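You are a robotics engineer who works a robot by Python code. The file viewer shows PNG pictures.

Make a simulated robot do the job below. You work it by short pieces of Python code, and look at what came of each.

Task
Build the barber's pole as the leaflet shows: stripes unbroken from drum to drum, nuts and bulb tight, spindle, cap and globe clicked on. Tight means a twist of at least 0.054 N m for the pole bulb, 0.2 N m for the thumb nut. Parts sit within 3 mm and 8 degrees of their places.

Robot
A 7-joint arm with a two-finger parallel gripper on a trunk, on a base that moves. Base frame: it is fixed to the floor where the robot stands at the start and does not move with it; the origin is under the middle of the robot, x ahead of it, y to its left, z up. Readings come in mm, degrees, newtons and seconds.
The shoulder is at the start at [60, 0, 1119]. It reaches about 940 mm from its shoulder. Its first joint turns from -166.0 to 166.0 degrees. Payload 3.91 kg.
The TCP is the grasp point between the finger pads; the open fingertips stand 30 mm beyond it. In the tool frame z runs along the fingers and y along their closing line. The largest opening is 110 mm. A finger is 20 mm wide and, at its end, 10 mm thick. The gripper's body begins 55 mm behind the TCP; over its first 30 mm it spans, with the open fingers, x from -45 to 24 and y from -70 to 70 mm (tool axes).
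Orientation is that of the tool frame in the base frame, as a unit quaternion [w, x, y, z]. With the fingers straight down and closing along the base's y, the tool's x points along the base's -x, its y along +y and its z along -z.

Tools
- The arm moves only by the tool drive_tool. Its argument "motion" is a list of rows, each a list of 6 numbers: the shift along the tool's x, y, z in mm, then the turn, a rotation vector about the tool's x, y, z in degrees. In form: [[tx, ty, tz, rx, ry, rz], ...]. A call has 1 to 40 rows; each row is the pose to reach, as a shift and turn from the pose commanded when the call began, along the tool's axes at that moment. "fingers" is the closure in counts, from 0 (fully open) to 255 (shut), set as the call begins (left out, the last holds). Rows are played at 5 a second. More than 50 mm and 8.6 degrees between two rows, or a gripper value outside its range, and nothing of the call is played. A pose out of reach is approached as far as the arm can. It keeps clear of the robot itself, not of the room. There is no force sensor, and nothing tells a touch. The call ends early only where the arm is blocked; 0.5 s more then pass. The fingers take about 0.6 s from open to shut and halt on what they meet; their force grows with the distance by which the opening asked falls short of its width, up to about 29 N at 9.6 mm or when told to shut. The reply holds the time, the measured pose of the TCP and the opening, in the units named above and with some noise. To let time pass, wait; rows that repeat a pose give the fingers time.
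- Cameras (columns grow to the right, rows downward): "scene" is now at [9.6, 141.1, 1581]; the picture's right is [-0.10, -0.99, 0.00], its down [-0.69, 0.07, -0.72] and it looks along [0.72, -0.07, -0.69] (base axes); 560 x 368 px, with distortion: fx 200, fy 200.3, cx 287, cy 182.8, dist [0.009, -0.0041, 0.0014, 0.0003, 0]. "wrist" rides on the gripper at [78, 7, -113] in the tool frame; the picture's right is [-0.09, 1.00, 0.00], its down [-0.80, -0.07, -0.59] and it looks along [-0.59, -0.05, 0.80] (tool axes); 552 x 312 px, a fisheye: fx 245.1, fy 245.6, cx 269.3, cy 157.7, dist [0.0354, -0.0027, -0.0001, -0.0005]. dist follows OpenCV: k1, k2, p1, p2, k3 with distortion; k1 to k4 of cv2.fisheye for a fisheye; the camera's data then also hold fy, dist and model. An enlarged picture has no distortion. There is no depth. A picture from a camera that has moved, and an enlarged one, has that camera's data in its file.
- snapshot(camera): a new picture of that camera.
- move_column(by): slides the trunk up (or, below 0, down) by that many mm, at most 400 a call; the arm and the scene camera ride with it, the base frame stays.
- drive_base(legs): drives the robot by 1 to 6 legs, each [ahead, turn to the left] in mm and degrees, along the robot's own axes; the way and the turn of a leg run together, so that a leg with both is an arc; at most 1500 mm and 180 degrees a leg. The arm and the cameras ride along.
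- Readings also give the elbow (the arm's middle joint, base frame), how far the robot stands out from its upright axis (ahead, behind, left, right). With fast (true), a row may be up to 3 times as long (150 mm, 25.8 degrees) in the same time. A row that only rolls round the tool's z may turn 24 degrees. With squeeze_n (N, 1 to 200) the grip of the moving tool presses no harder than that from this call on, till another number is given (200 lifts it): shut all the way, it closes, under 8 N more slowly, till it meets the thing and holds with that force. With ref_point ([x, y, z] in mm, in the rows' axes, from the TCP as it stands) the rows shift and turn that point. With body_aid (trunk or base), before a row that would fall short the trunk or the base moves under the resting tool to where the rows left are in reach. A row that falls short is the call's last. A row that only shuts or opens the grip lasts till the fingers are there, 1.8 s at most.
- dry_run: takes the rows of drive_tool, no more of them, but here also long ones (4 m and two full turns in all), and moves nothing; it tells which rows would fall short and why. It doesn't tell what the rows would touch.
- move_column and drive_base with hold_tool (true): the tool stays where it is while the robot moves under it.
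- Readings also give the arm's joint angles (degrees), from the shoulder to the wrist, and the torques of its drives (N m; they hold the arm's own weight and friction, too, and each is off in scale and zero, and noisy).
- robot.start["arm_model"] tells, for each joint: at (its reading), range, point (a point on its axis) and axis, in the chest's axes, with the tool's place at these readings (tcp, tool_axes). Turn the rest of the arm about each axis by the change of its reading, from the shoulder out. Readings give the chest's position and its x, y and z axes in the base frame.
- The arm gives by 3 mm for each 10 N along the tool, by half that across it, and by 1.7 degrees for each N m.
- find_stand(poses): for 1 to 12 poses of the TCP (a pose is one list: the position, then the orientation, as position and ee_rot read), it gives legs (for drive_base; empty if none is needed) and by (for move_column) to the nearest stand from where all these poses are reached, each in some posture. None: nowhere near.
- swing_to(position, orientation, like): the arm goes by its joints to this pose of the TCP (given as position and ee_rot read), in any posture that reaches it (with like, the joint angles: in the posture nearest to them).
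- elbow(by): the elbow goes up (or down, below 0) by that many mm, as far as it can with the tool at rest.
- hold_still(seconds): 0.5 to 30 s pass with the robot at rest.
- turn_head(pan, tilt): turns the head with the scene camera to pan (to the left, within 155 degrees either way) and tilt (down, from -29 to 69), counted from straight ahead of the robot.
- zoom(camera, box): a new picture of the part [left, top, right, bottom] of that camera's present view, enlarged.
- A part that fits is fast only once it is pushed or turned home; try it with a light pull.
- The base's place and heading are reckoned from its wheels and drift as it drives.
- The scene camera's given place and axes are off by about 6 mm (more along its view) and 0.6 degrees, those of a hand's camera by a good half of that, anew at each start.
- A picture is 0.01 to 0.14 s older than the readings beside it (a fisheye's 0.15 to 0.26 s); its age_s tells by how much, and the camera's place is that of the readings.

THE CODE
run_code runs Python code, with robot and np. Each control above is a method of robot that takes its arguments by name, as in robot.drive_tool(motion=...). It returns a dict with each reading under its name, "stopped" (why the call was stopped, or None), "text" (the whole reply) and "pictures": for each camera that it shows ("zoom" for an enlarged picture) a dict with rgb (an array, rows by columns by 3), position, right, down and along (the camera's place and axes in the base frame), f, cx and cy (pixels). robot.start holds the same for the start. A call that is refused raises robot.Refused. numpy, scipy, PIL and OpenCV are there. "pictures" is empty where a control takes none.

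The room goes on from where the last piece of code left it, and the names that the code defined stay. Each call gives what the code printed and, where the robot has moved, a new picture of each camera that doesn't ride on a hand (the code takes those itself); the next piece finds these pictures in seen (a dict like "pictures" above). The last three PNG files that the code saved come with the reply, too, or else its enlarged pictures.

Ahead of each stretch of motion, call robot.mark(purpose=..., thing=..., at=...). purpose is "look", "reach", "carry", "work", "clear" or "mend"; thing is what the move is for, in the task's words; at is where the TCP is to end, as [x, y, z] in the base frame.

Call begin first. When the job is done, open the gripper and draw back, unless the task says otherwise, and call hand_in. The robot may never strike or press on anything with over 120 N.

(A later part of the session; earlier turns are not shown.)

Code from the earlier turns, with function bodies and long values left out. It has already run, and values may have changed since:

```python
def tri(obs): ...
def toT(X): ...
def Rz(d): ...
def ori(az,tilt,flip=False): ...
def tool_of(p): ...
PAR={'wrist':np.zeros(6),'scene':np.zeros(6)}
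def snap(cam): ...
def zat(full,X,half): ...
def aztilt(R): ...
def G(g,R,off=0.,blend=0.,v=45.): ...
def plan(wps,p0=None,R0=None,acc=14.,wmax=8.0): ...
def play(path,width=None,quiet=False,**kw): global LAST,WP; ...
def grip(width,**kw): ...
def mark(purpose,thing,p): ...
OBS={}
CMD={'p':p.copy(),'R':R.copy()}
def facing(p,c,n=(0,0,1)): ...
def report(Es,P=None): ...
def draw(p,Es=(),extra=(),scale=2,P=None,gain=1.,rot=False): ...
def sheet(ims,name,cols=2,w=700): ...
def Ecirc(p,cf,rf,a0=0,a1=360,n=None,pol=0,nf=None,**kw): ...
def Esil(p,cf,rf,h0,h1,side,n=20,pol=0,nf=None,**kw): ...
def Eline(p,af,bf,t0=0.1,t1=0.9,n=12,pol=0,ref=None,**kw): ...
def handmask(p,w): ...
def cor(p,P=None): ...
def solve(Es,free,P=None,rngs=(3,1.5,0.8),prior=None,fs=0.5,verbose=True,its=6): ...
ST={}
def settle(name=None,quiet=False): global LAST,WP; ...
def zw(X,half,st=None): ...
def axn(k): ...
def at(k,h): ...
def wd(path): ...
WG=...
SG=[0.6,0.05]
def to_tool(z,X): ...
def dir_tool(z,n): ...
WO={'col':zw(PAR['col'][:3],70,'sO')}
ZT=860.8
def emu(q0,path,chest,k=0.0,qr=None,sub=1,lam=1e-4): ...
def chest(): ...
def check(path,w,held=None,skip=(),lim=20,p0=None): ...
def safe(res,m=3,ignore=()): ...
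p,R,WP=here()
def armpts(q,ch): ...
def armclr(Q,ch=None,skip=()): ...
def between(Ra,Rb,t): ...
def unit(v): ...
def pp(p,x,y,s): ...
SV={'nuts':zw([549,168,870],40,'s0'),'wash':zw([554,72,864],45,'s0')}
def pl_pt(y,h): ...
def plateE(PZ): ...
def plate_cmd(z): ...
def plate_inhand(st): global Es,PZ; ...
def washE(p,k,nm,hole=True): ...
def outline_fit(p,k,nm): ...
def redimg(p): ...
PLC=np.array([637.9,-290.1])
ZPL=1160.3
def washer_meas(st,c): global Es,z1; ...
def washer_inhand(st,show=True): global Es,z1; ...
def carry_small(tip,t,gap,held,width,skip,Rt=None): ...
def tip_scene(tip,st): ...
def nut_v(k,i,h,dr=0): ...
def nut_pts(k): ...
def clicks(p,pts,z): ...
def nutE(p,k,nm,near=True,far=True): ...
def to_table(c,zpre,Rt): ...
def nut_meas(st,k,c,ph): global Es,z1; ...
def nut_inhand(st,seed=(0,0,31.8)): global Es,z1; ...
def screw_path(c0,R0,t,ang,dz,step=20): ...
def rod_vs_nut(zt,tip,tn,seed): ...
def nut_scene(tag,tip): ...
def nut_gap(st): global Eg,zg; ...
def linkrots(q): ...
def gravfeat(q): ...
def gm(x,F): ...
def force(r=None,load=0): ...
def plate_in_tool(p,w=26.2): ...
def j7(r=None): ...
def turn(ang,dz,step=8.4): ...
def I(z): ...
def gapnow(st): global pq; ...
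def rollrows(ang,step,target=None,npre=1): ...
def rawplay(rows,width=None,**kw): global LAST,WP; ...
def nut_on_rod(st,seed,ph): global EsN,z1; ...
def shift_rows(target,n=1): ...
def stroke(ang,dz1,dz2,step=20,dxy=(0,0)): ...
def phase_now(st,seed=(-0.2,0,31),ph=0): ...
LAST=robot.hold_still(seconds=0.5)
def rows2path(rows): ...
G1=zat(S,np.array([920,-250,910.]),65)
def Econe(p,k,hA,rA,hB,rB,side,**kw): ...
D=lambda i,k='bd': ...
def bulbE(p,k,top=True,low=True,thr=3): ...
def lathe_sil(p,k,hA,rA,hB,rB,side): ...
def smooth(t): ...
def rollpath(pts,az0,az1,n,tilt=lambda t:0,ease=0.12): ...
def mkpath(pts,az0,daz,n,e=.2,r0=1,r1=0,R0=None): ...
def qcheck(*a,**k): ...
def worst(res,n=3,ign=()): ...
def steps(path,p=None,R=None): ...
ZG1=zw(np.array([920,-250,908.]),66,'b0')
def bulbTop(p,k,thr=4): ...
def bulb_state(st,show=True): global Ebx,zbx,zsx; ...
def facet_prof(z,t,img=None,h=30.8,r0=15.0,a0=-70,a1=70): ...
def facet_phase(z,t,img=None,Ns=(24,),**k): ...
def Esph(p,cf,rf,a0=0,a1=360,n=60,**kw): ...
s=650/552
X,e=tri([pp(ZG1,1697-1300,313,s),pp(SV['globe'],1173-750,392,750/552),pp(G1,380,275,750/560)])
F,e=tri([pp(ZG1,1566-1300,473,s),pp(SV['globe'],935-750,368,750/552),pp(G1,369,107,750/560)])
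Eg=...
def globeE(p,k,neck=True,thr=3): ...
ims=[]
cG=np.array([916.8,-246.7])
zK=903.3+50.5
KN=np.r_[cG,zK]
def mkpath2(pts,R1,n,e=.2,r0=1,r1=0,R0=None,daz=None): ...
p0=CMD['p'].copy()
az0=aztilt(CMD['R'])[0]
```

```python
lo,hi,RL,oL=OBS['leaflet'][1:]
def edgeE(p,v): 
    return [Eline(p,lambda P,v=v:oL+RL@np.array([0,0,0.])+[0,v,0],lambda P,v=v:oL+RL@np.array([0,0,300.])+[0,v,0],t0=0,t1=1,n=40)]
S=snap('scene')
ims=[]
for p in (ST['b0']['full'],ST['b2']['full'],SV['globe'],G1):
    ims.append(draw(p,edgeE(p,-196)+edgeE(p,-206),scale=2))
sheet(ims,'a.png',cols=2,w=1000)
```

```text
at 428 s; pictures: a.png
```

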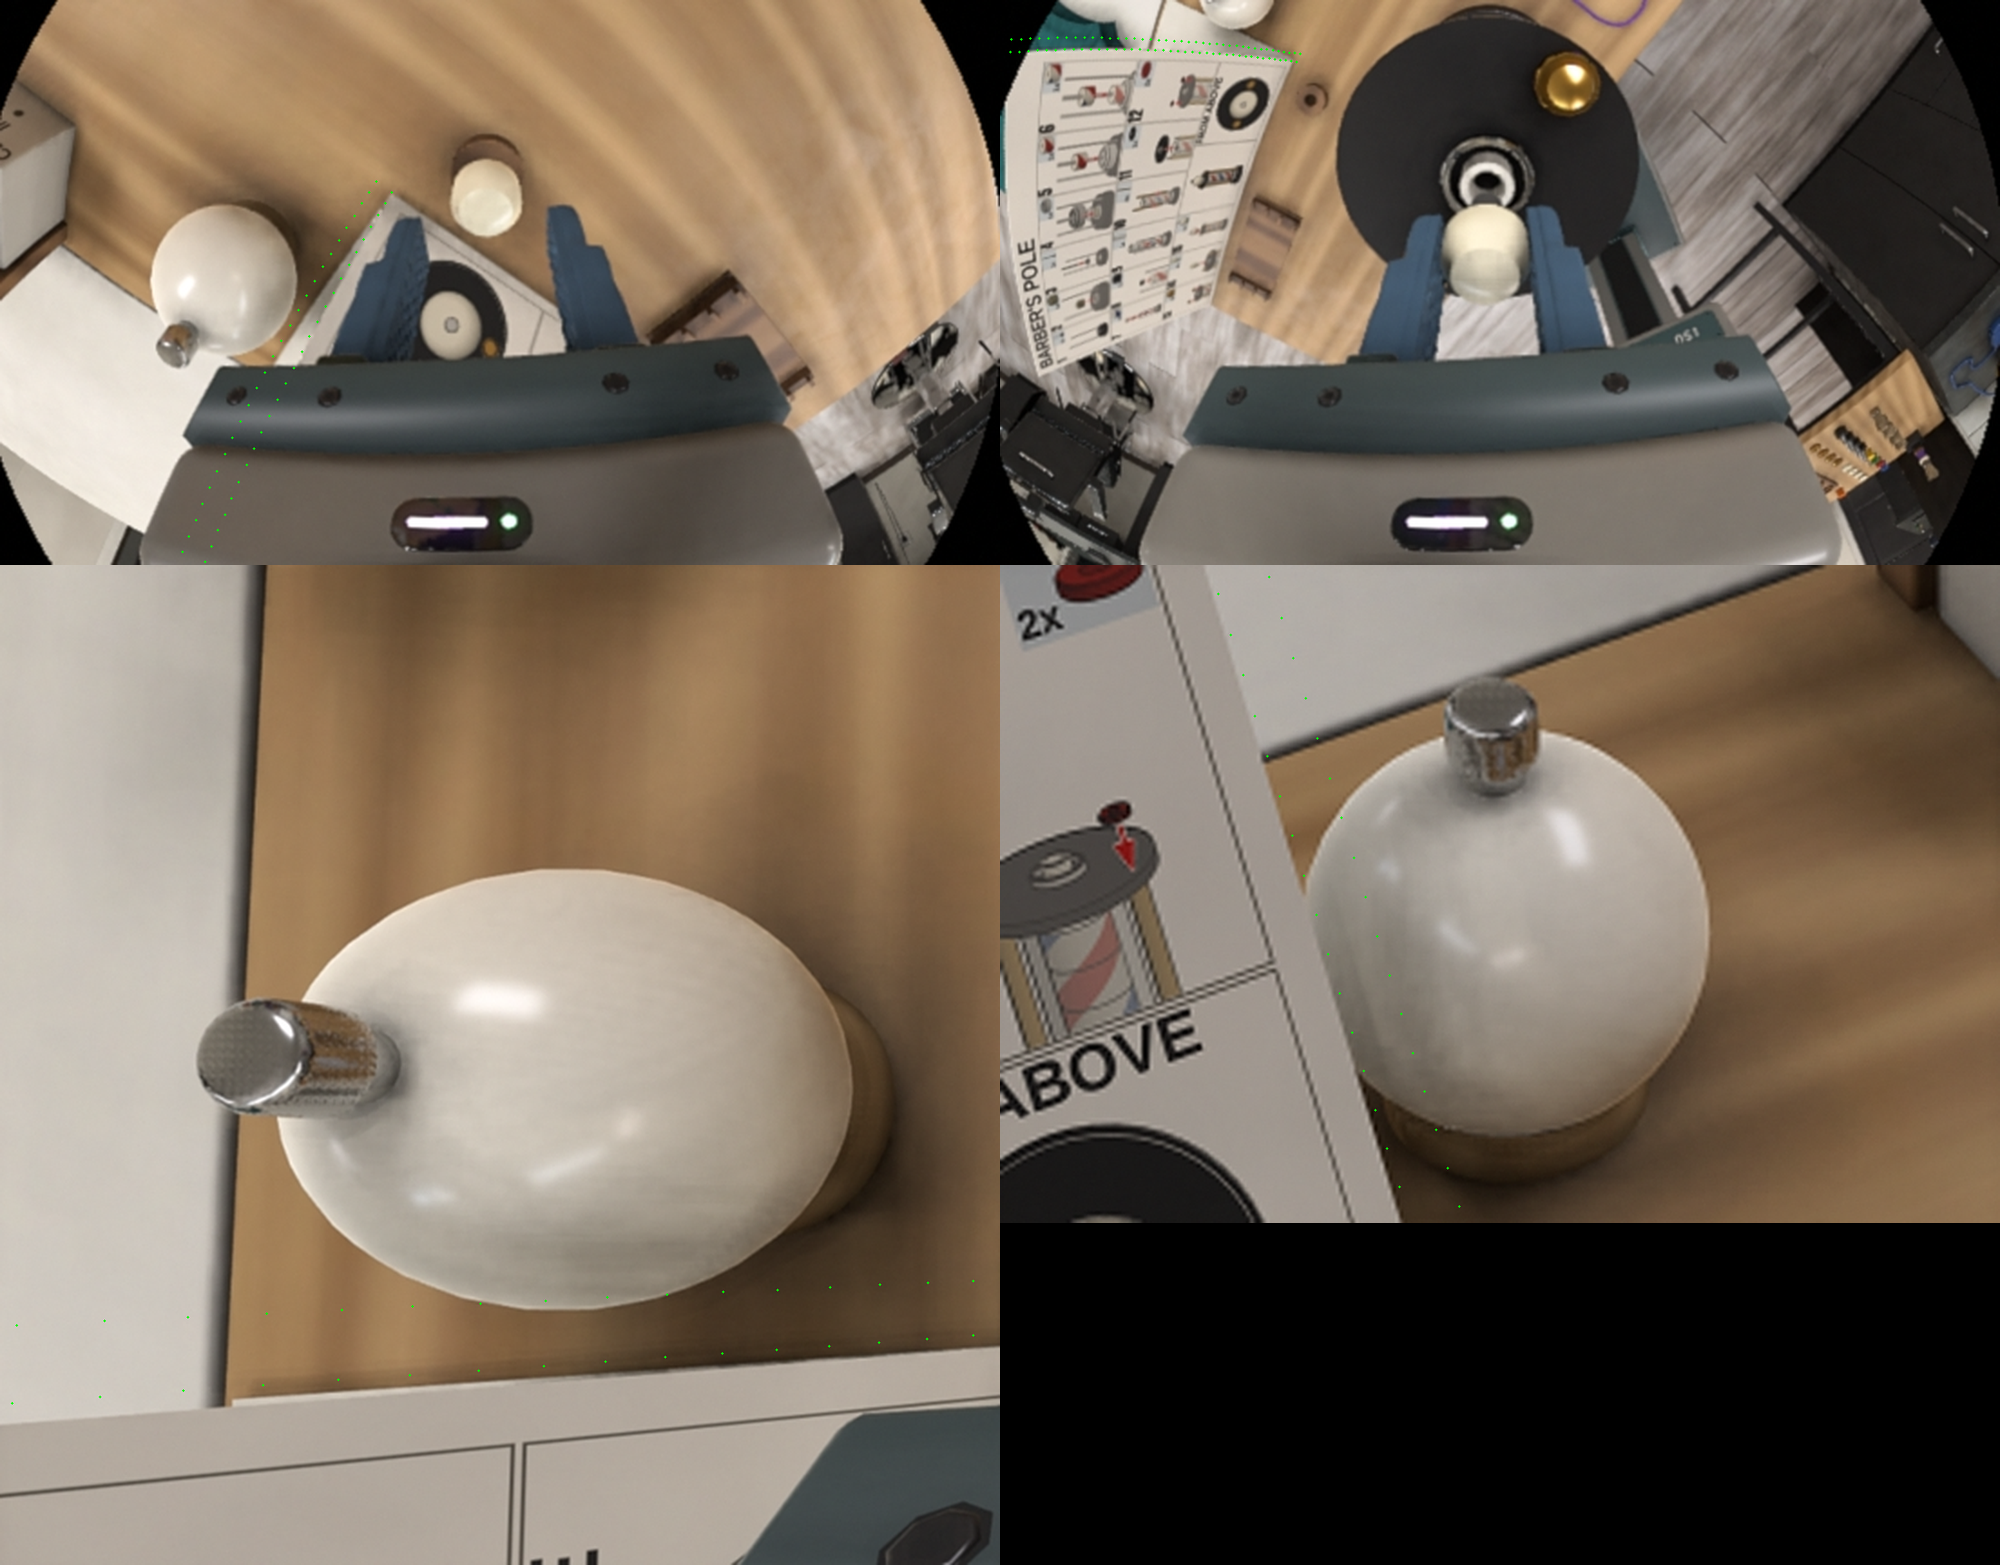

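```python
OBS['leaflet']=('box',(-1,-196,0),hi,RL,oL)
azG,tG=-12,25; Rg=ori(azG,tG,True); tk=np.array([0,0,23.5]); g=KN-Rg@tk; pg=g+[0,-1,40]
pts=[p0,p0+[0,0,42],p0+[50,4,64],[790,-264,1235],[880,-252,1120],pg+[-2,-1,35],pg]
pathG=mkpath2(pts,Rg,17,e=.2,r0=3,r1=1,daz=azG+180-az0); full=pathG+[(g+[0,0,20],Rg),(g,Rg)]
Q=emu(LAST['joint angles'],full,chest()); print(steps(pathG),Q[-1].round(0),armclr(Q),wd(full).max()); check(full,38,lim=45)
print(np.array([p for p,R in pathG]).round(0))
# held globe in the tool frame
up=Rg.T@np.array([0,0,1.]); ex=np.cross([0,1,0],up); ey=np.array([0,1.,0])
def globe_pts(tk,up):
    e1=unit(np.cross([0,1,0],up)); e2=np.cross(up,e1); out=[]
    prof=[(26.5,-42.3),(26.5,-32)]+[(40*np.cos(np.radians(a)),40*np.sin(np.radians(a))) for a in range(-45,61,10)]
    for r,h in prof:
        for a in np.radians(np.arange(0,360,10)): out.append(tk+up*(h-50.5)+r*(np.cos(a)*e1+np.sin(a)*e2))
    return np.array(out)
heldG=globe_pts(tk,up); tnk=tk-up*92.8
GL=tuple(k for k in OBS if k.startswith('gl') and k!='glass')+('knob',)
for dz in (0,-20,-40):
    Re=Rz(dz)@Rg; e=np.r_[PLC,ZPL+22]-Re@tnk
    back=[g,g+[-3,-7,45],[872,-262,1130],[800,-268,1300],[735,-276,1358],e+[0,0,62],e]
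    p2=mkpath2(back,Re,22,e=.2,r0=4,r1=6,R0=Rg); Q2=emu(Q[-1],p2+[(e-[0,0,26],Re)],chest())
    print(dz,steps(p2,g,Rg),Q2[-1].round(0),np.abs(Q2[:,5]).max().round(),armclr(Q2),wd(p2).max(),worst(qcheck(p2,17,heldG,skip=GL,lim=60,p0=(g,Rg)),6))
print(np.array([p for p,R in p2]).round(0))
```

```text
[36.23  4.28] [-42.  85. -83.  64.  98.  66. 142.] [((39, 18), 'plate'), ((55, 17), 'nL'), ((57, 16), 'nLd')] 681.0
rows 19 clear: fing-gl4 3.4@18, fing-bulbP 3.7@1, fing-gl3 4.2@18, fing-gl2 8.7@18, fing-gl5 9.4@18, fing-knob 10.4@18, fing-leaflet 12.6@18, body-leaflet 13.8@18, fing-gl1 14.7@18, fing-socket 16.9@0, fing-gl0 22.7@18, fing-ring 23.5@0, fing-nLd 26.7@0, fing-nRd 26.9@0, fing-nL 27.6@0, fing-nR 27.8@0, fing-plate 29.5@0, fing-wL 35.6@0, fing-wR 35.8@0, fing-rodL 37.7@0, fing-rodR 38.0@0, fing-glass 39.5@0
[[ 638. -290. 1220.]
 [ 638. -290. 1237.]
 [ 638. -290. 1257.]
 [ 668. -288. 1275.]
 [ 703. -284. 1276.]
 [ 736. -277. 1266.]
 [ 767. -269. 1249.]
 [ 795. -263. 1232.]
 [ 819. -260. 1210.]
 [ 842. -257. 1183.]
 [ 862. -255. 1154.]
 [ 878. -252. 1123.]
 [ 893. -250. 1093.]
 [ 904. -247. 1060.]
 [ 906. -246. 1035.]
 [ 907. -246. 1020.]
 [ 907. -246. 1015.]]
0 [42.24  0.  ] [ -59.   55. -111.  104.   74.   88.  114.] 96.0 [((38, 0), 'plate'), ((53, 2), 'nL'), ((53, 2), 'nLd')] 661.0 [(4.1, 'held-table'), (11.3, 'held-bulbP'), (15.8, 'body-leaflet'), (16.5, 'held-leaflet'), (16.5, 'held-socket'), (16.7, 'held-ring')]
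-20 [42.26  1.85] [ -61.   60. -114.  104.   72.   85.  135.] 93.0 [((38, 0), 'plate'), ((53, 2), 'nL'), ((53, 2), 'nLd')] 661.0 [(4.0, 'held-table'), (11.3, 'held-bulbP'), (15.8, 'body-leaflet'), (16.5, 'held-leaflet'), (16.5, 'held-socket'), (16.7, 'held-ring')]
-40 [42.27  3.69] [ -57.   73. -123.  102.   75.   94.  154.] 100.0 [((38, 0), 'plate'), ((53, 2), 'nL'), ((53, 2), 'nLd')] 661.0 [(4.0, 'held-table'), (11.3, 'held-bulbP'), (15.8, 'body-leaflet'), (16.5, 'held-leaflet'), (16.5, 'held-socket'), (16.7, 'held-ring')]
[[ 907. -245.  979.]
 [ 907. -247.  990.]
 [ 905. -250. 1009.]
 [ 902. -253. 1036.]
 [ 894. -257. 1068.]
 [ 882. -260. 1101.]
 [ 871. -262. 1133.]
 [ 860. -263. 1165.]
 [ 849. -264. 1198.]
 [ 836. -265. 1231.]
 [ 822. -266. 1262.]
 [ 806. -267. 1290.]
 [ 787. -270. 1318.]
 [ 762. -273. 1346.]
 [ 733. -276. 1358.]
 [ 693. -279. 1358.]
 [ 651. -281. 1358.]
 [ 632. -282. 1358.]
 [ 632. -282. 1342.]
 [ 632. -282. 1318.]
 [ 632. -282. 1302.]
 [ 632. -282. 1296.]]
at 428 s; pictures: none, as the robot has not moved
```

```python
mark('clear','pole bulb',pathG[2][0])
play([(CMD['p'].copy(),CMD['R'].copy())],40,squeeze_n=200)
assert LAST['grip_width']>36
mark('reach','globe',g)
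play(pathG); settle('g0')
dl=tool_of(WP)[0]-CMD['p']
zg0=zw(np.r_[cG,915]+dl,52,'g0')
S=snap('scene')
sheet([I(zg0),I(WP),I(zat(S,np.r_[PLC,ZPL+15],85)),I(zat(S,KN+[0,0,30],110))],'a.png',cols=2,w=850)
```

```text
t 428.8 rows 1 tcp [ 638.83 -290.37 1212.51] azt [124.21   0.09  -0.06] err [ 0.93 -0.47 -1.09] [-0.02 -0.09  0.21] grip 40.0 
   q [-49.4, 58.9, -98.3, 90.1, 58.7, 97.1, 166.4] tau [-0.52, -17.35, -7.43, -5.03, 0.08, 0.03, 0.07] trunk 11.0
t 432.7 rows 17 tcp [ 910.47 -245.11 1014.76] azt [167.79  24.9    0.01] err [ 3.39  0.52 -0.34] [ 0.01  0.1  -0.21] grip 40.0 
   q [-41.4, 82.8, -85.7, 62.3, 95.7, 68.9, 144.5] tau [-0.74, -25.6, -7.49, -1.7, 0.24, -0.47, 0.04] trunk 11.0
settled tcp [ 910.5  -245.06 1015.06] azt [167.77  24.9   -0.01] err [ 3.41  0.57 -0.03] [ 0.03  0.09 -0.23] read-cam [-1.29 -0.    1.34] grip 40.0
at 433 s; pictures: scene, a.png
```

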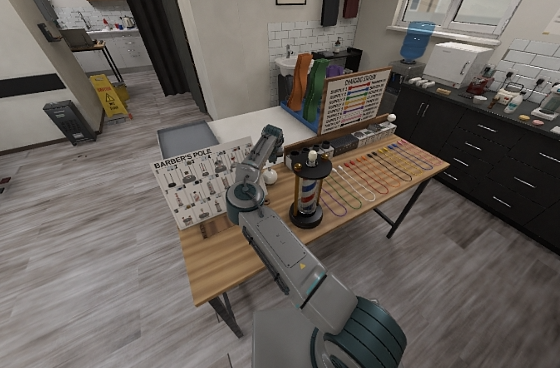

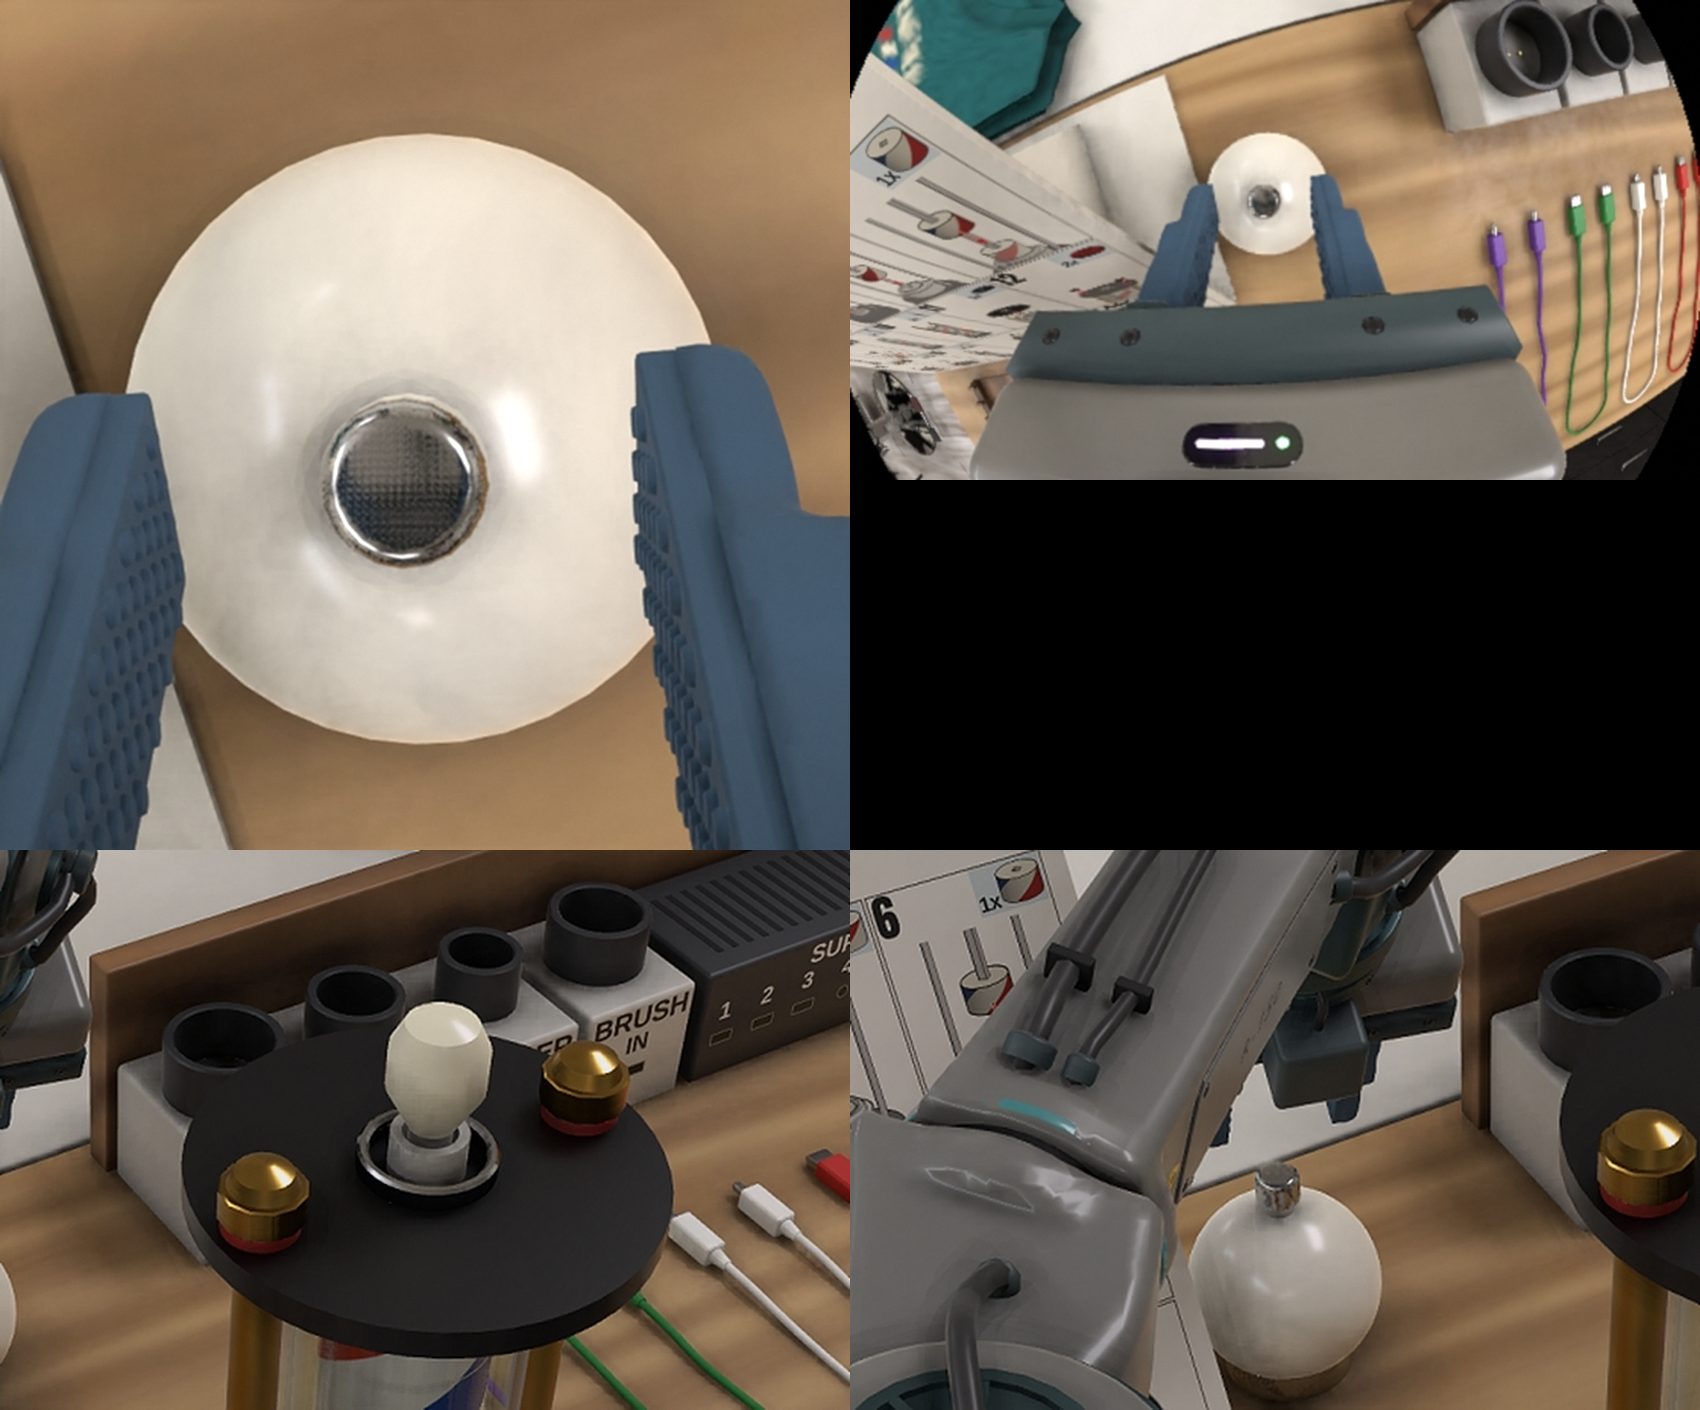

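```python
def globeTop(p,k,thr=5):
    return [Esph(p,lambda P:P[k][:3],lambda P:40.1,n=90,thr=thr,name='ball')],[Ecirc(p,at(k,56.3),D(0,'gf'),0,360,n=48,thr=5,name='knob')]
PAR['gf']=np.array([8.5,44.5,58.3,26.2,-42.3])
PAR['gg']=np.r_[cG,903.3,0,0]+np.r_[dl,0,0]*0
Eb_,Ek_=globeTop(zg0,'gg')
solve(Eb_,[('gg',[0,1,2])],rngs=(4,2,1,.6),verbose=False); report(Eb_); print(PAR['gg'])
solve(Ek_,[('gg',[3,4]),('gf',[0])],rngs=(1,.6,.4),verbose=False); report(Ek_); print(PAR['gg'],PAR['gf'])
tc=to_tool(zg0,PAR['gg'][:3]); cGc=CMD['p']+CMD['R']@tc; print('ball centre in tool',tc,'cmd frame',cGc)
sheet([draw(zg0,Eb_+Ek_,scale=2)],'a.png',cols=1,w=1000)
```

```text
ball 57 mean 0.00 mad 0.15 | 
[ 918.77 -245.23  902.97    0.      0.  ]
knob 48 mean 0.04 mad 0.27 | 
[ 918.77 -245.23  902.97    0.13   -0.07] [  8.77  44.5   58.3   26.2  -42.3 ]
ball centre in tool [-39.84  -1.56 105.08] cmd frame [ 915.53 -245.83  903.02]
at 433 s; pictures: a.png
```

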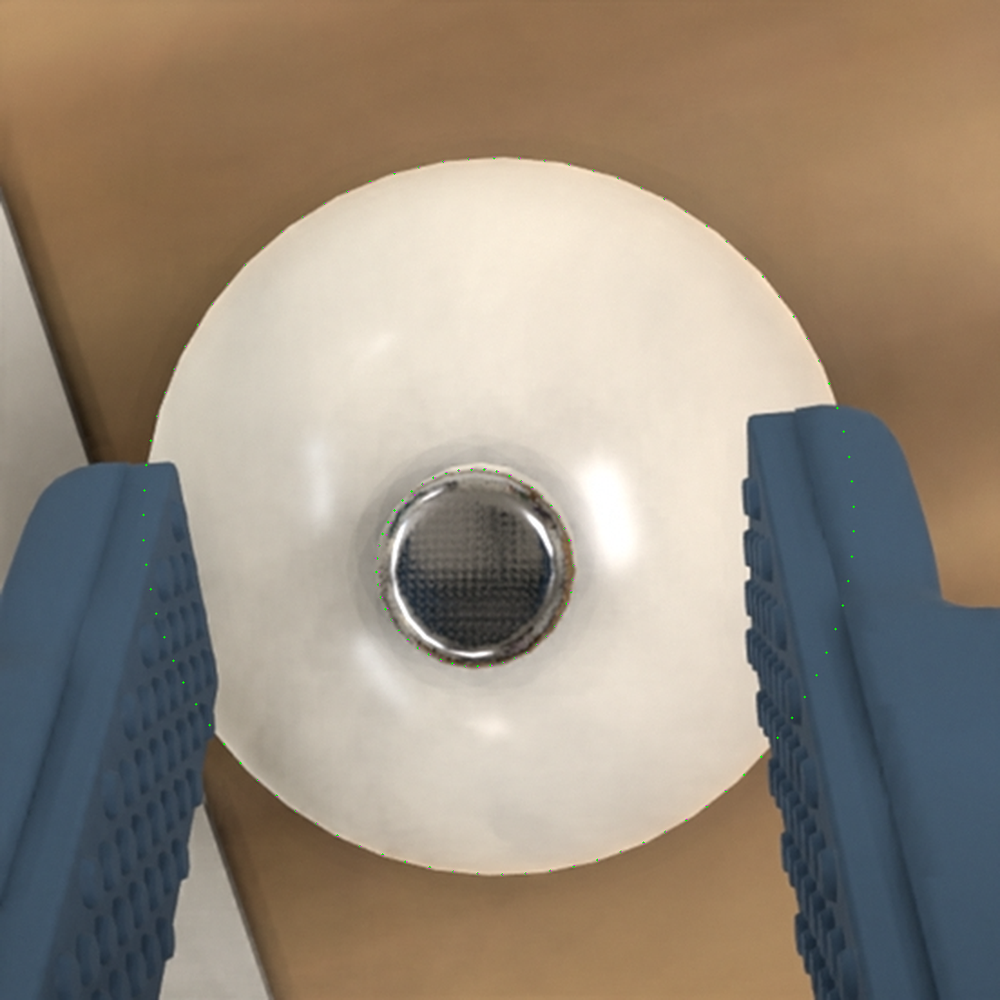

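```python
KN=cGc+[0,0,50.6]; g=KN-Rg@tk
for k in GL: OBS[k]=(OBS[k][0],cGc[0],cGc[1])+tuple(OBS[k][3:])
path=plan([G(g,Rg,0,v=18)]); print(np.array([p for p,R in path])); res=check(path,30,lim=20); Q=emu(LAST['joint angles'],path,chest()); print(armclr(Q)); safe(res,0.8)
play(path,30); print(force()[0]); grip(0,squeeze_n=200); print(force()[0])
def globe_inhand(st,seed,show=True):
    global zgx,Egx
    pq=snap('wrist'); tp,tR=tool_of(pq); ST[st]=dict(p=tp,R=tR,cmd=CMD['p'].copy(),w=LAST['grip_width'],full=pq); PAR[st]=np.zeros(6); pq['st']=st
    zgx=zat(pq,tp+tR@seed,50); zgx['st']=st; handmask(zgx,LAST['grip_width'])
    PAR['gg']=np.r_[tp+tR@seed,0,0]; Eb_,Ek_=globeTop(zgx,'gg')
    solve(Eb_,[('gg',[0,1,2])],rngs=(3,1.5,1,.6),verbose=False); solve(Ek_,[('gg',[3,4])],rngs=(1.2,.6,.4),verbose=False); report(Eb_+Ek_); Egx=Eb_+Ek_
    tc=to_tool(zgx,PAR['gg'][:3]); n=dir_tool(zgx,axn('gg')(PAR)); print('ball in tool',tc,'axis',n.round(4),'knob',tc+50.5*n,'axis cmd',(CMD['R']@n).round(4),'tilt cam',PAR['gg'][3:])
    if show: sheet([draw(zgx,Egx,scale=2)],'a.png',cols=1,w=1000)
    return tc,n
tc,nG=globe_inhand('g1',tk-up*50.6)
```

```text
[[ 906.86 -245.3  1007.89]
 [ 906.44 -244.68  994.49]
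 [ 906.02 -244.07  981.35]
 [ 905.82 -243.77  974.92]]
rows 4 clear: fing-gl4 1.3@3, fing-gl3 4.0@3, fing-gl5 5.6@3, fing-knob 6.2@2, fing-gl2 8.5@3, fing-gl1 14.5@3, body-leaflet 14.8@3, fing-leaflet 15.8@3
[((39, 3), 'plate'), ((55, 1), 'nL'), ((57, 0), 'nLd')]
t 434.6 rows 4 tcp [ 906.99 -241.87  975.3 ] azt [167.66  24.82  -0.04] err [1.18 1.9  0.38] [ 0.08  0.17 -0.34] grip 30.1 
   q [-42.1, 85.3, -83.7, 63.9, 97.7, 66.1, 143.0] tau [-0.09, -24.97, -7.65, -1.46, 0.44, -0.51, -0.05] trunk 11.0
[4.17 0.34 0.67]
t 435.1 rows 1 tcp [ 907.11 -241.83  975.21] azt [167.65  24.82  -0.08] err [1.29 1.94 0.28] [ 0.11  0.16 -0.35] grip 16.7 
   q [-42.1, 85.3, -83.7, 63.8, 97.7, 66.0, 143.0] tau [-0.31, -25.32, -7.26, -1.8, 0.34, -0.39, -0.02] trunk 11.0
[ 3.73 -0.05  0.57]
ball 60 mean 0.03 mad 0.20 | knob 19 mean 0.28 mad 0.29 | 
ball in tool [-20.52   0.05  69.65] axis [ 0.42 -0.01 -0.91] knob [ 0.93 -0.26 23.93] axis cmd [0.   0.01 1.  ] tilt cam [0.37 0.21]
at 435 s; pictures: scene, a.png
```

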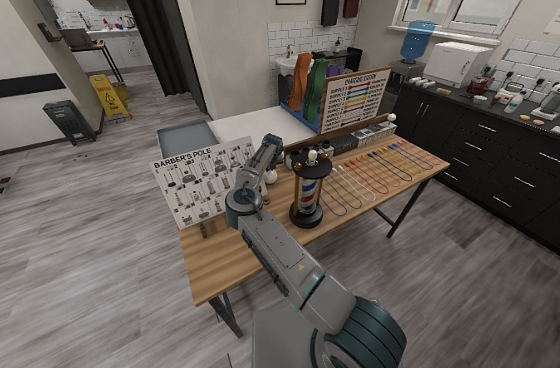

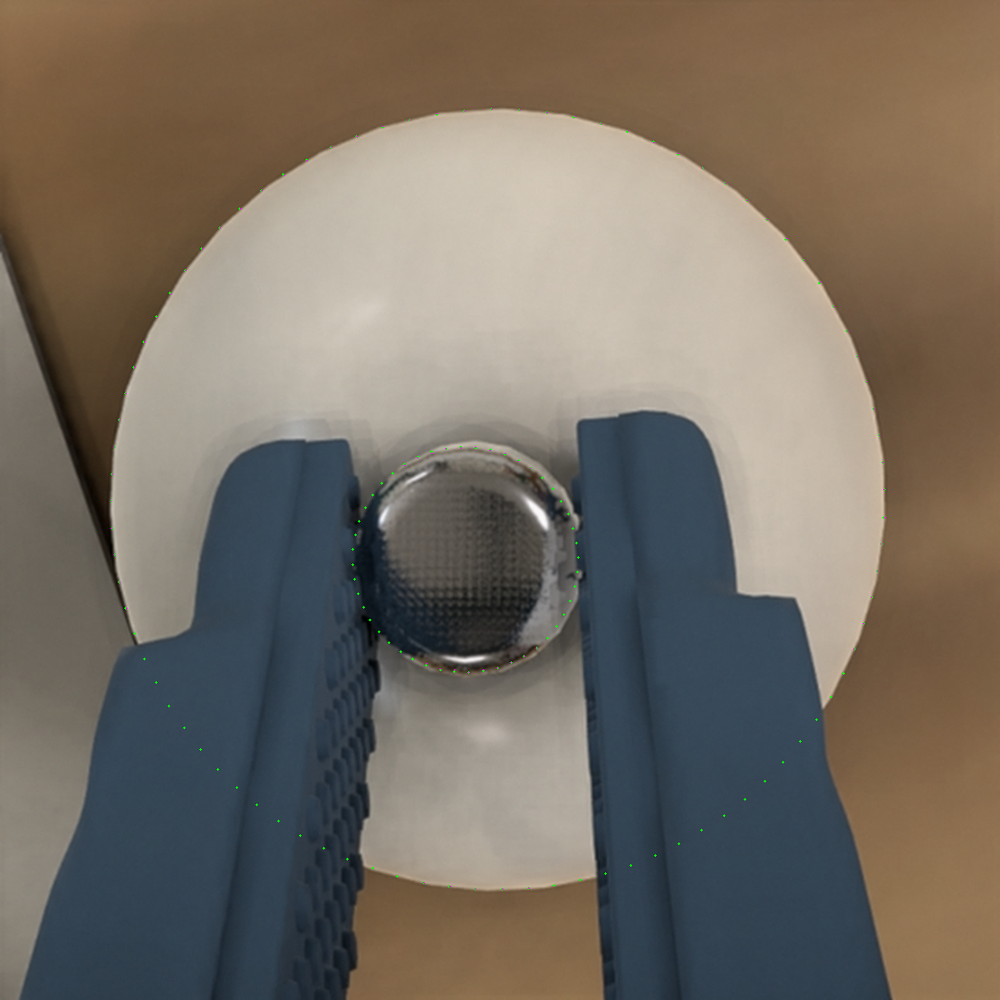

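```python
upT=CMD['R'].T@np.array([0,0,1.]); tnk=tc-upT*42.3; heldG=globe_pts(tc+upT*50.5,upT); g=CMD['p'].copy()
cam=cor(snap('scene'))['position']
def sight(q,X):
    P,Rr=armpts(q,chest()); d=unit(X-cam); v=P-cam; return float((np.linalg.norm(v-np.outer(v@d,d),axis=1)-Rr).min())
for dz in (20,0,-20):
    Re=Rz(dz)@Rg; e=np.r_[PLC,ZPL+66]-Re@tnk
    back=[g,g+[-3,-7,45],[872,-262,1130],[800,-268,1300],[735,-278,1358],e+[14,0,20],e]
    p2=mkpath2(back,Re,19,e=.2,r0=4,r1=3,R0=Rg); Q2=emu(LAST['joint angles'],p2+[(e-[0,0,35],Re),(e-[0,0,68],Re)],chest())
    print(dz,steps(p2),Q2[-1].round(0),np.abs(Q2[:,5]).max().round(),armclr(Q2)[:1],wd(p2).max(),'sight',round(sight(Q2[-1],np.r_[PLC,ZPL])),worst(qcheck(p2,17,heldG,skip=GL,lim=60),5))
print(np.array([p for p,R in p2]).round(0))
```

```text
20 [39.95  1.85] [ -54.   52. -107.  101.   74.   94.   95.] 101.0 [((38, 0), 'plate')] 659.0 sight 26 [(4.8, 'held-table'), (15.7, 'held-leaflet'), (15.8, 'held-bulbP'), (17.3, 'body-leaflet'), (23.3, 'fing-leaflet')]
0 [39.94  0.  ] [ -59.   55. -111.  104.   74.   89.  114.] 96.0 [((38, 0), 'plate')] 659.0 sight 35 [(4.8, 'held-table'), (15.7, 'held-leaflet'), (15.8, 'held-bulbP'), (17.3, 'body-leaflet'), (23.3, 'fing-leaflet')]
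-20 [39.9   1.85] [ -61.   60. -115.  104.   72.   85.  135.] 94.0 [((38, 0), 'plate')] 659.0 sight 45 [(4.7, 'held-table'), (15.7, 'held-leaflet'), (15.8, 'held-bulbP'), (17.3, 'body-leaflet'), (23.3, 'fing-leaflet')]
[[ 906. -245.  980.]
 [ 905. -247.  994.]
 [ 903. -250. 1017.]
 [ 898. -254. 1049.]
 [ 888. -258. 1084.]
 [ 876. -261. 1119.]
 [ 864. -263. 1153.]
 [ 852. -264. 1188.]
 [ 840. -265. 1223.]
 [ 825. -266. 1257.]
 [ 808. -267. 1287.]
 [ 788. -270. 1317.]
 [ 761. -274. 1346.]
 [ 731. -278. 1358.]
 [ 693. -282. 1360.]
 [ 658. -284. 1360.]
 [ 639. -284. 1359.]
 [ 631. -284. 1345.]
 [ 629. -284. 1340.]]
at 435 s; pictures: none, as the robot has not moved
```

```python
Re=Rg; e=np.r_[PLC,ZPL+66]-Re@tnk
back=[g,g+[-3,-7,45],[872,-262,1130],[800,-268,1300],[735,-278,1356],e+[16,0,16],e]
p2=mkpath2(back,Re,19,e=.22,r0=4,r1=3,R0=Rg); print(steps(p2),worst(qcheck(p2,17,heldG,skip=GL,lim=60),5))
mark('carry','globe',e-[0,0,66])
play(p2); settle('g2')
for k in GL: OBS.pop(k)
tc,nG=globe_inhand('g2',tc,show=False)
def plate_rim(st,seed=None,w=17):
    p=ST[st]['full']; tp,tR=tool_of(p); PAR['pq']=np.r_[PLC,ZPL]+(tp-ST[st]['cmd']); handmask(p,w)
    Es=[Ecirc(p,lambda P:P['pq'],lambda P:74.0,0,360,n=144,thr=4,pol=1,name='rim')]
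    solve(Es,['pq'],rngs=(4,2,1,.7),verbose=False); report(Es); return Es,to_tool(p,PAR['pq'])
Ep,tpl=plate_rim('g2'); print('plate in tool',tpl,'cmd',CMD['p']+CMD['R']@tpl,'neck cmd',CMD['p']+CMD['R']@(tc-nG*42.3))
zs=zat(snap('scene'),np.r_[PLC,ZPL+62],85)
sheet([draw(zgx,Egx,scale=2),draw(ST['g2']['full'],Ep,scale=2),I(zs)],'a.png',cols=2,w=900)
```

```text
[40.72  0.  ] [(4.4, 'held-table'), (15.7, 'held-leaflet'), (15.8, 'held-bulbP'), (17.1, 'body-leaflet'), (23.3, 'fing-leaflet')]
t 439.2 rows 19 tcp [ 627.36 -287.03 1342.16] azt [167.72  24.89   0.07] err [0.05 0.76 1.76] [-0.04  0.12 -0.28] grip 16.7 
   q [-56.4, 52.0, -115.0, 93.9, 70.7, 95.3, 119.5] tau [-0.62, -14.16, -6.92, -6.2, 0.56, -0.35, 0.02] trunk 11.0
settled tcp [ 628.76 -288.13 1339.31] azt [167.75  24.81  -0.08] err [ 1.45 -0.34 -1.09] [ 0.11  0.17 -0.25] read-cam [-1.64  0.81  0.49] grip 16.7
ball 60 mean -0.00 mad 0.17 | knob 15 mean 0.50 mad 0.50 | 
ball in tool [-20.46   0.1   69.59] axis [ 0.42 -0.01 -0.91] knob [ 0.92 -0.24 23.84] axis cmd [0.   0.01 1.  ] tilt cam [0.31 0.25]
rim 95 mean 0.01 mad 0.07 | 
plate in tool [-65.46  -0.63 168.92] cmd [ 639.24 -289.68 1159.64] neck cmd [ 637.82 -290.42 1226.38]
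at 440 s; pictures: scene, a.png
```

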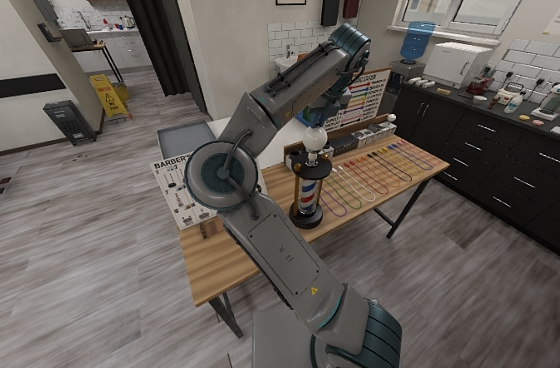

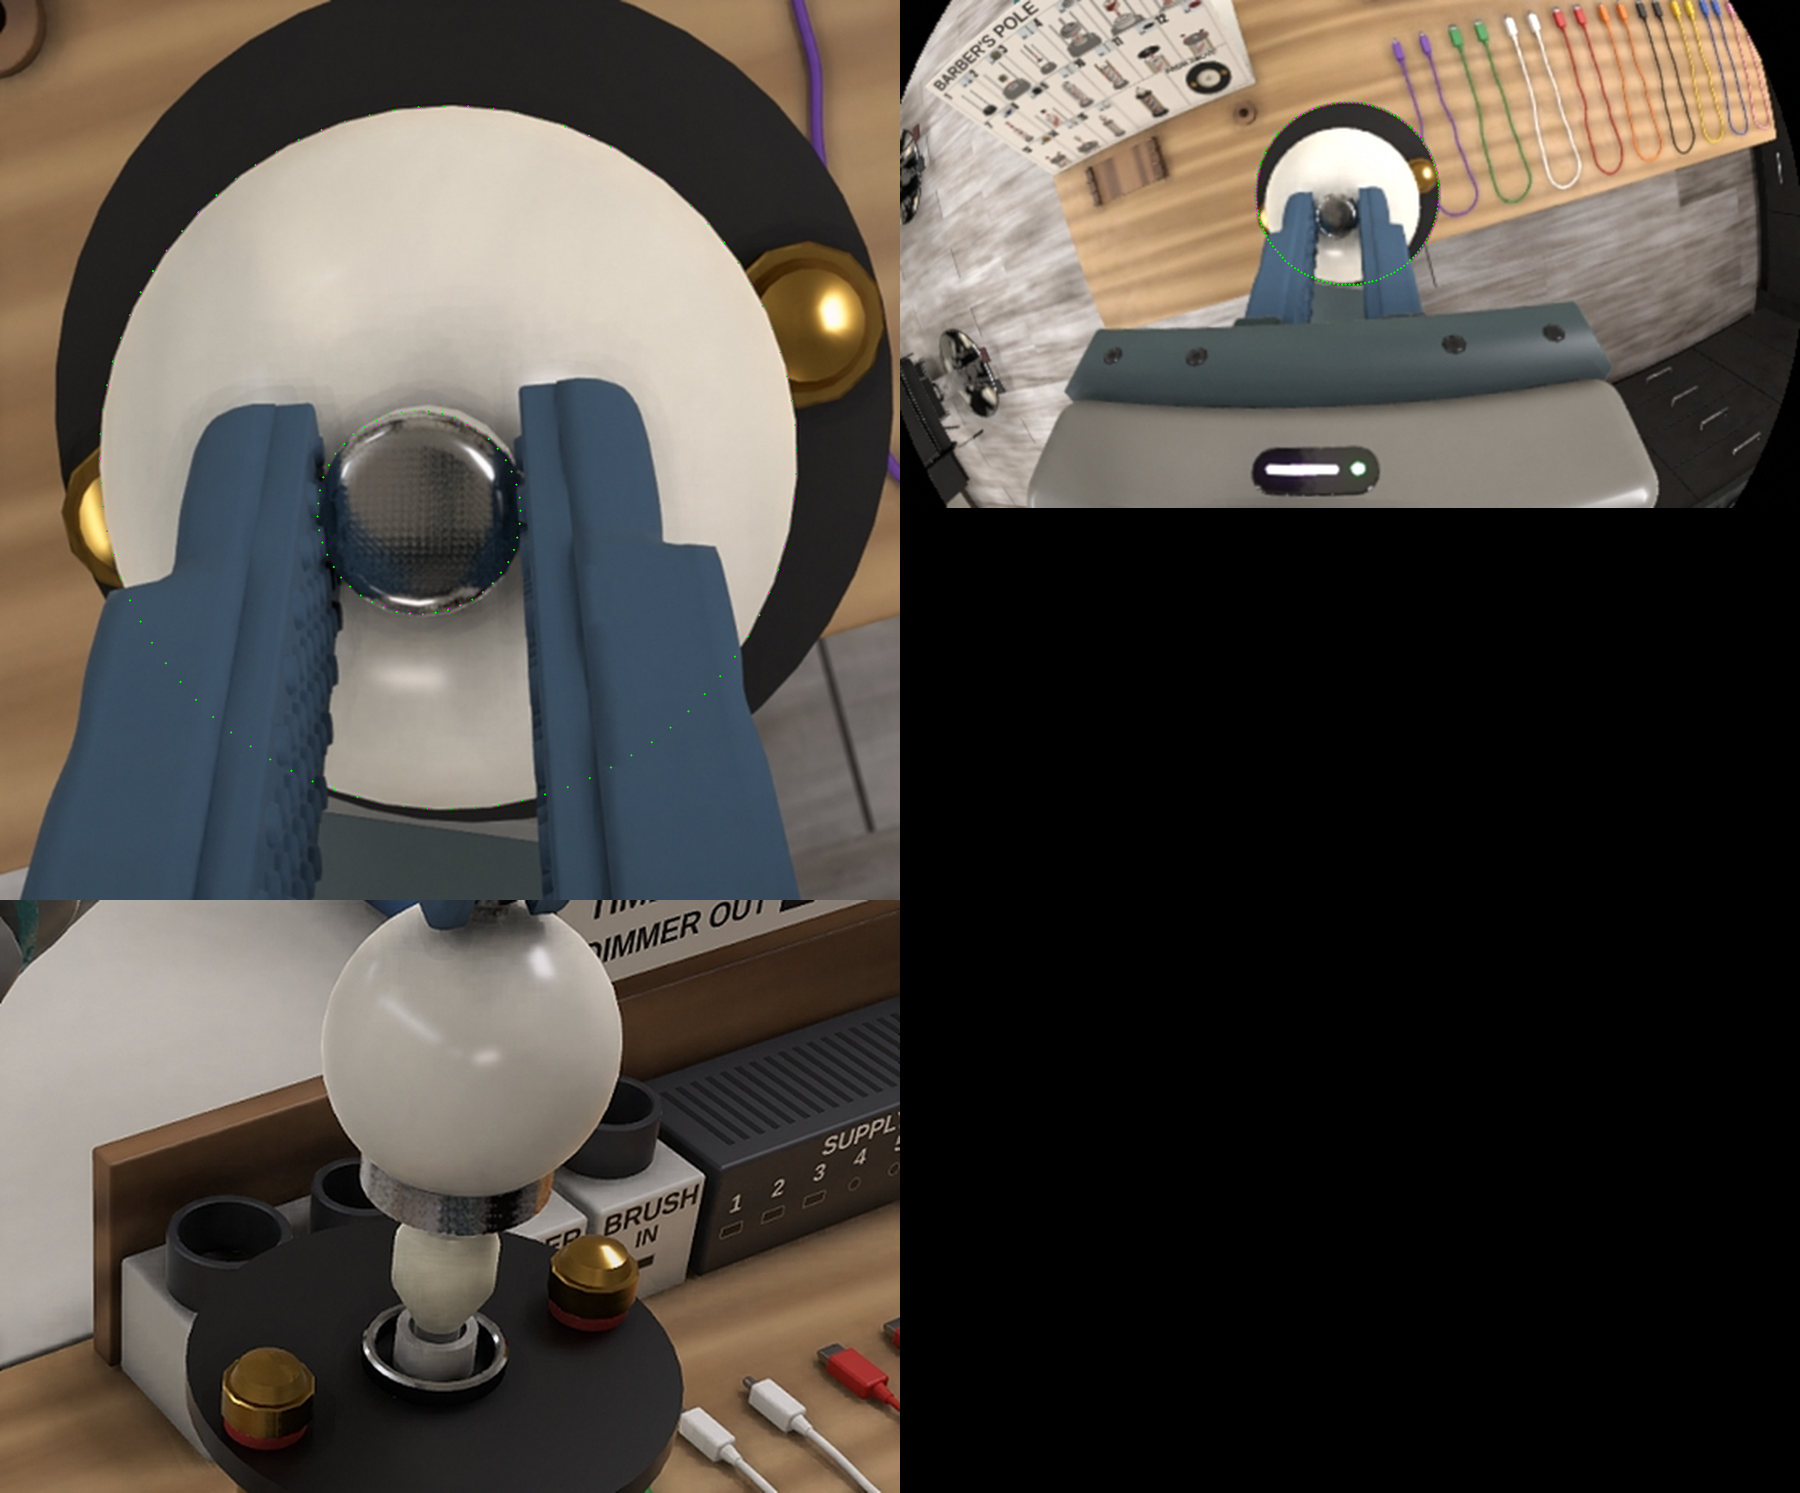

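```python
tnk=tc-upT*42.3
pl=CMD['p']+CMD['R']@tpl; tgt=np.r_[pl[:2]-[0.2,0.1],pl[2]+9.5]-CMD['R']@tnk; print(tgt-CMD['p'])
path=plan([G(tgt,CMD['R'],0,v=20)]); print(np.array([p for p,R in path]))
play(path); settle('g3'); tauG=np.array(LAST['joint torques']); fG=force()[0]; print(fG)
tc,nG=globe_inhand('g3',tc,show=False)
Ep,tpl=plate_rim('g3'); tnk=tc-upT*42.3
tpq,tRq=tool_of(ST['g3']['full']); print('plate-neck (true frame)',tRq@(tpl-tnk),'cmd',CMD['R']@(tpl-tnk))
S=snap('scene'); zs3=zat(S,np.r_[PLC,ZPL+10],36)
sheet([I(zs3),draw(ST['g3']['full'],Ep,scale=2)],'a.png',cols=2,w=950)
```

```text
[  1.12   0.37 -57.24]
[[ 627.51 -287.73 1330.12]
 [ 627.88 -287.6  1311.19]
 [ 628.25 -287.48 1292.48]
 [ 628.43 -287.42 1283.16]]
t 440.9 rows 4 tcp [ 629.43 -287.37 1282.51] azt [167.75  24.8   -0.06] err [ 1.    0.05 -0.65] [ 0.1   0.18 -0.25] grip 16.7 
   q [-58.0, 55.4, -112.0, 102.0, 73.7, 90.4, 115.3] tau [-0.35, -14.78, -7.17, -5.86, 0.58, -0.26, 0.02] trunk 11.0
settled tcp [ 629.31 -287.46 1283.01] azt [167.73  24.81  -0.05] err [ 0.88 -0.04 -0.15] [ 0.09  0.18 -0.27] read-cam [-1.42  0.12  0.79] grip 16.7
[ 2.13 -0.71 -0.77]
ball 60 mean 0.00 mad 0.18 | knob 17 mean 0.21 mad 0.21 | 
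ball in tool [-20.45   0.1   69.56] axis [ 0.42 -0.01 -0.91] knob [ 0.96 -0.25 23.82] axis cmd [0.   0.01 1.  ] tilt cam [0.34 0.29]
rim 98 mean 0.01 mad 0.08 | 
plate-neck (true frame) [-0.65  0.44 -8.52] cmd [-0.63  0.42 -8.52]
at 441 s; pictures: scene, a.png
```

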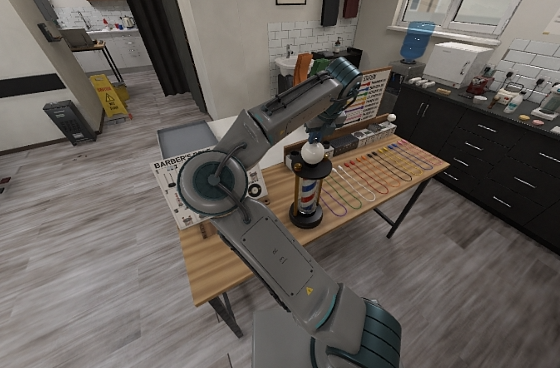

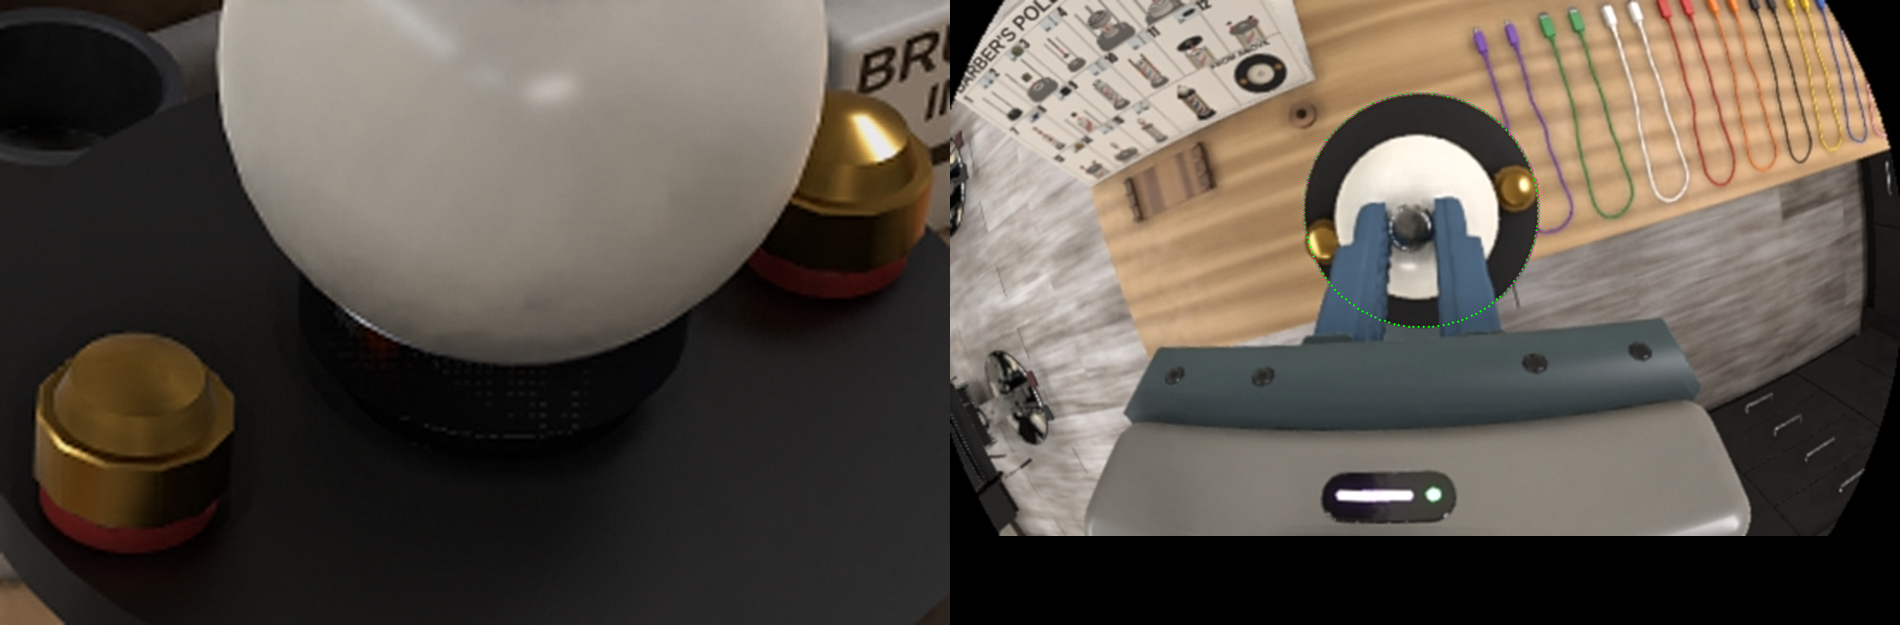

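```python
pA=CMD['p']+[-0.6,0.4,-8.5]
play([(CMD['p']+[-0.6,0.4,-2.5],CMD['R']),(CMD['p']+[-0.6,0.4,-6.0],CMD['R']),(pA+[0,0,0.3],CMD['R']),(pA,CMD['R'])])
def gstate(st):
    global tc,nG,tpl
    print('force',force()[0]-fG,'read-cmd',toT(LAST['position'])-CMD['p'])
    tc,nG=globe_inhand(st,tc,show=False); Ep,tpl=plate_rim(st); tpq,tRq=tool_of(ST[st]['full'])
    d=tRq@(tc-tpl); print('ball centre from plate centre',d,'neck gap',round(d[2]-42.3,2))
    z=zat(snap('scene'),np.r_[PLC,ZPL+22],48); SG.append((st,z)); return z
SG=[]; z=gstate('g4')
sheet([draw(z,[],scale=2,gain=1.8),draw(zgx,Egx,scale=2)],'a.png',cols=2,w=900)
```

```text
t 442.3 rows 4 tcp [ 627.28 -286.79 1275.65] azt [167.72  24.91   0.07] err [-0.55  0.23  0.99] [-0.05  0.11 -0.28] grip 16.7 
   q [-58.3, 55.8, -111.7, 103.0, 74.0, 89.6, 114.7] tau [-1.09, -13.92, -6.42, -5.22, 0.45, -0.19, -0.05] trunk 11.0
force [-0.   -1.07  3.7 ] read-cmd [ 0.99 -0.19  1.64]
ball 60 mean -0.00 mad 0.16 | knob 17 mean 0.24 mad 0.33 | 
ball in tool [-20.48   0.1   69.54] axis [ 0.42 -0.01 -0.91] knob [ 0.96 -0.26 23.82] axis cmd [0.   0.01 1.  ] tilt cam [0.32 0.42]
rim 100 mean 0.00 mad 0.07 | 
ball centre from plate centre [-0.06  0.01 44.93] neck gap 2.63
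at 442 s; pictures: scene, a.png
```

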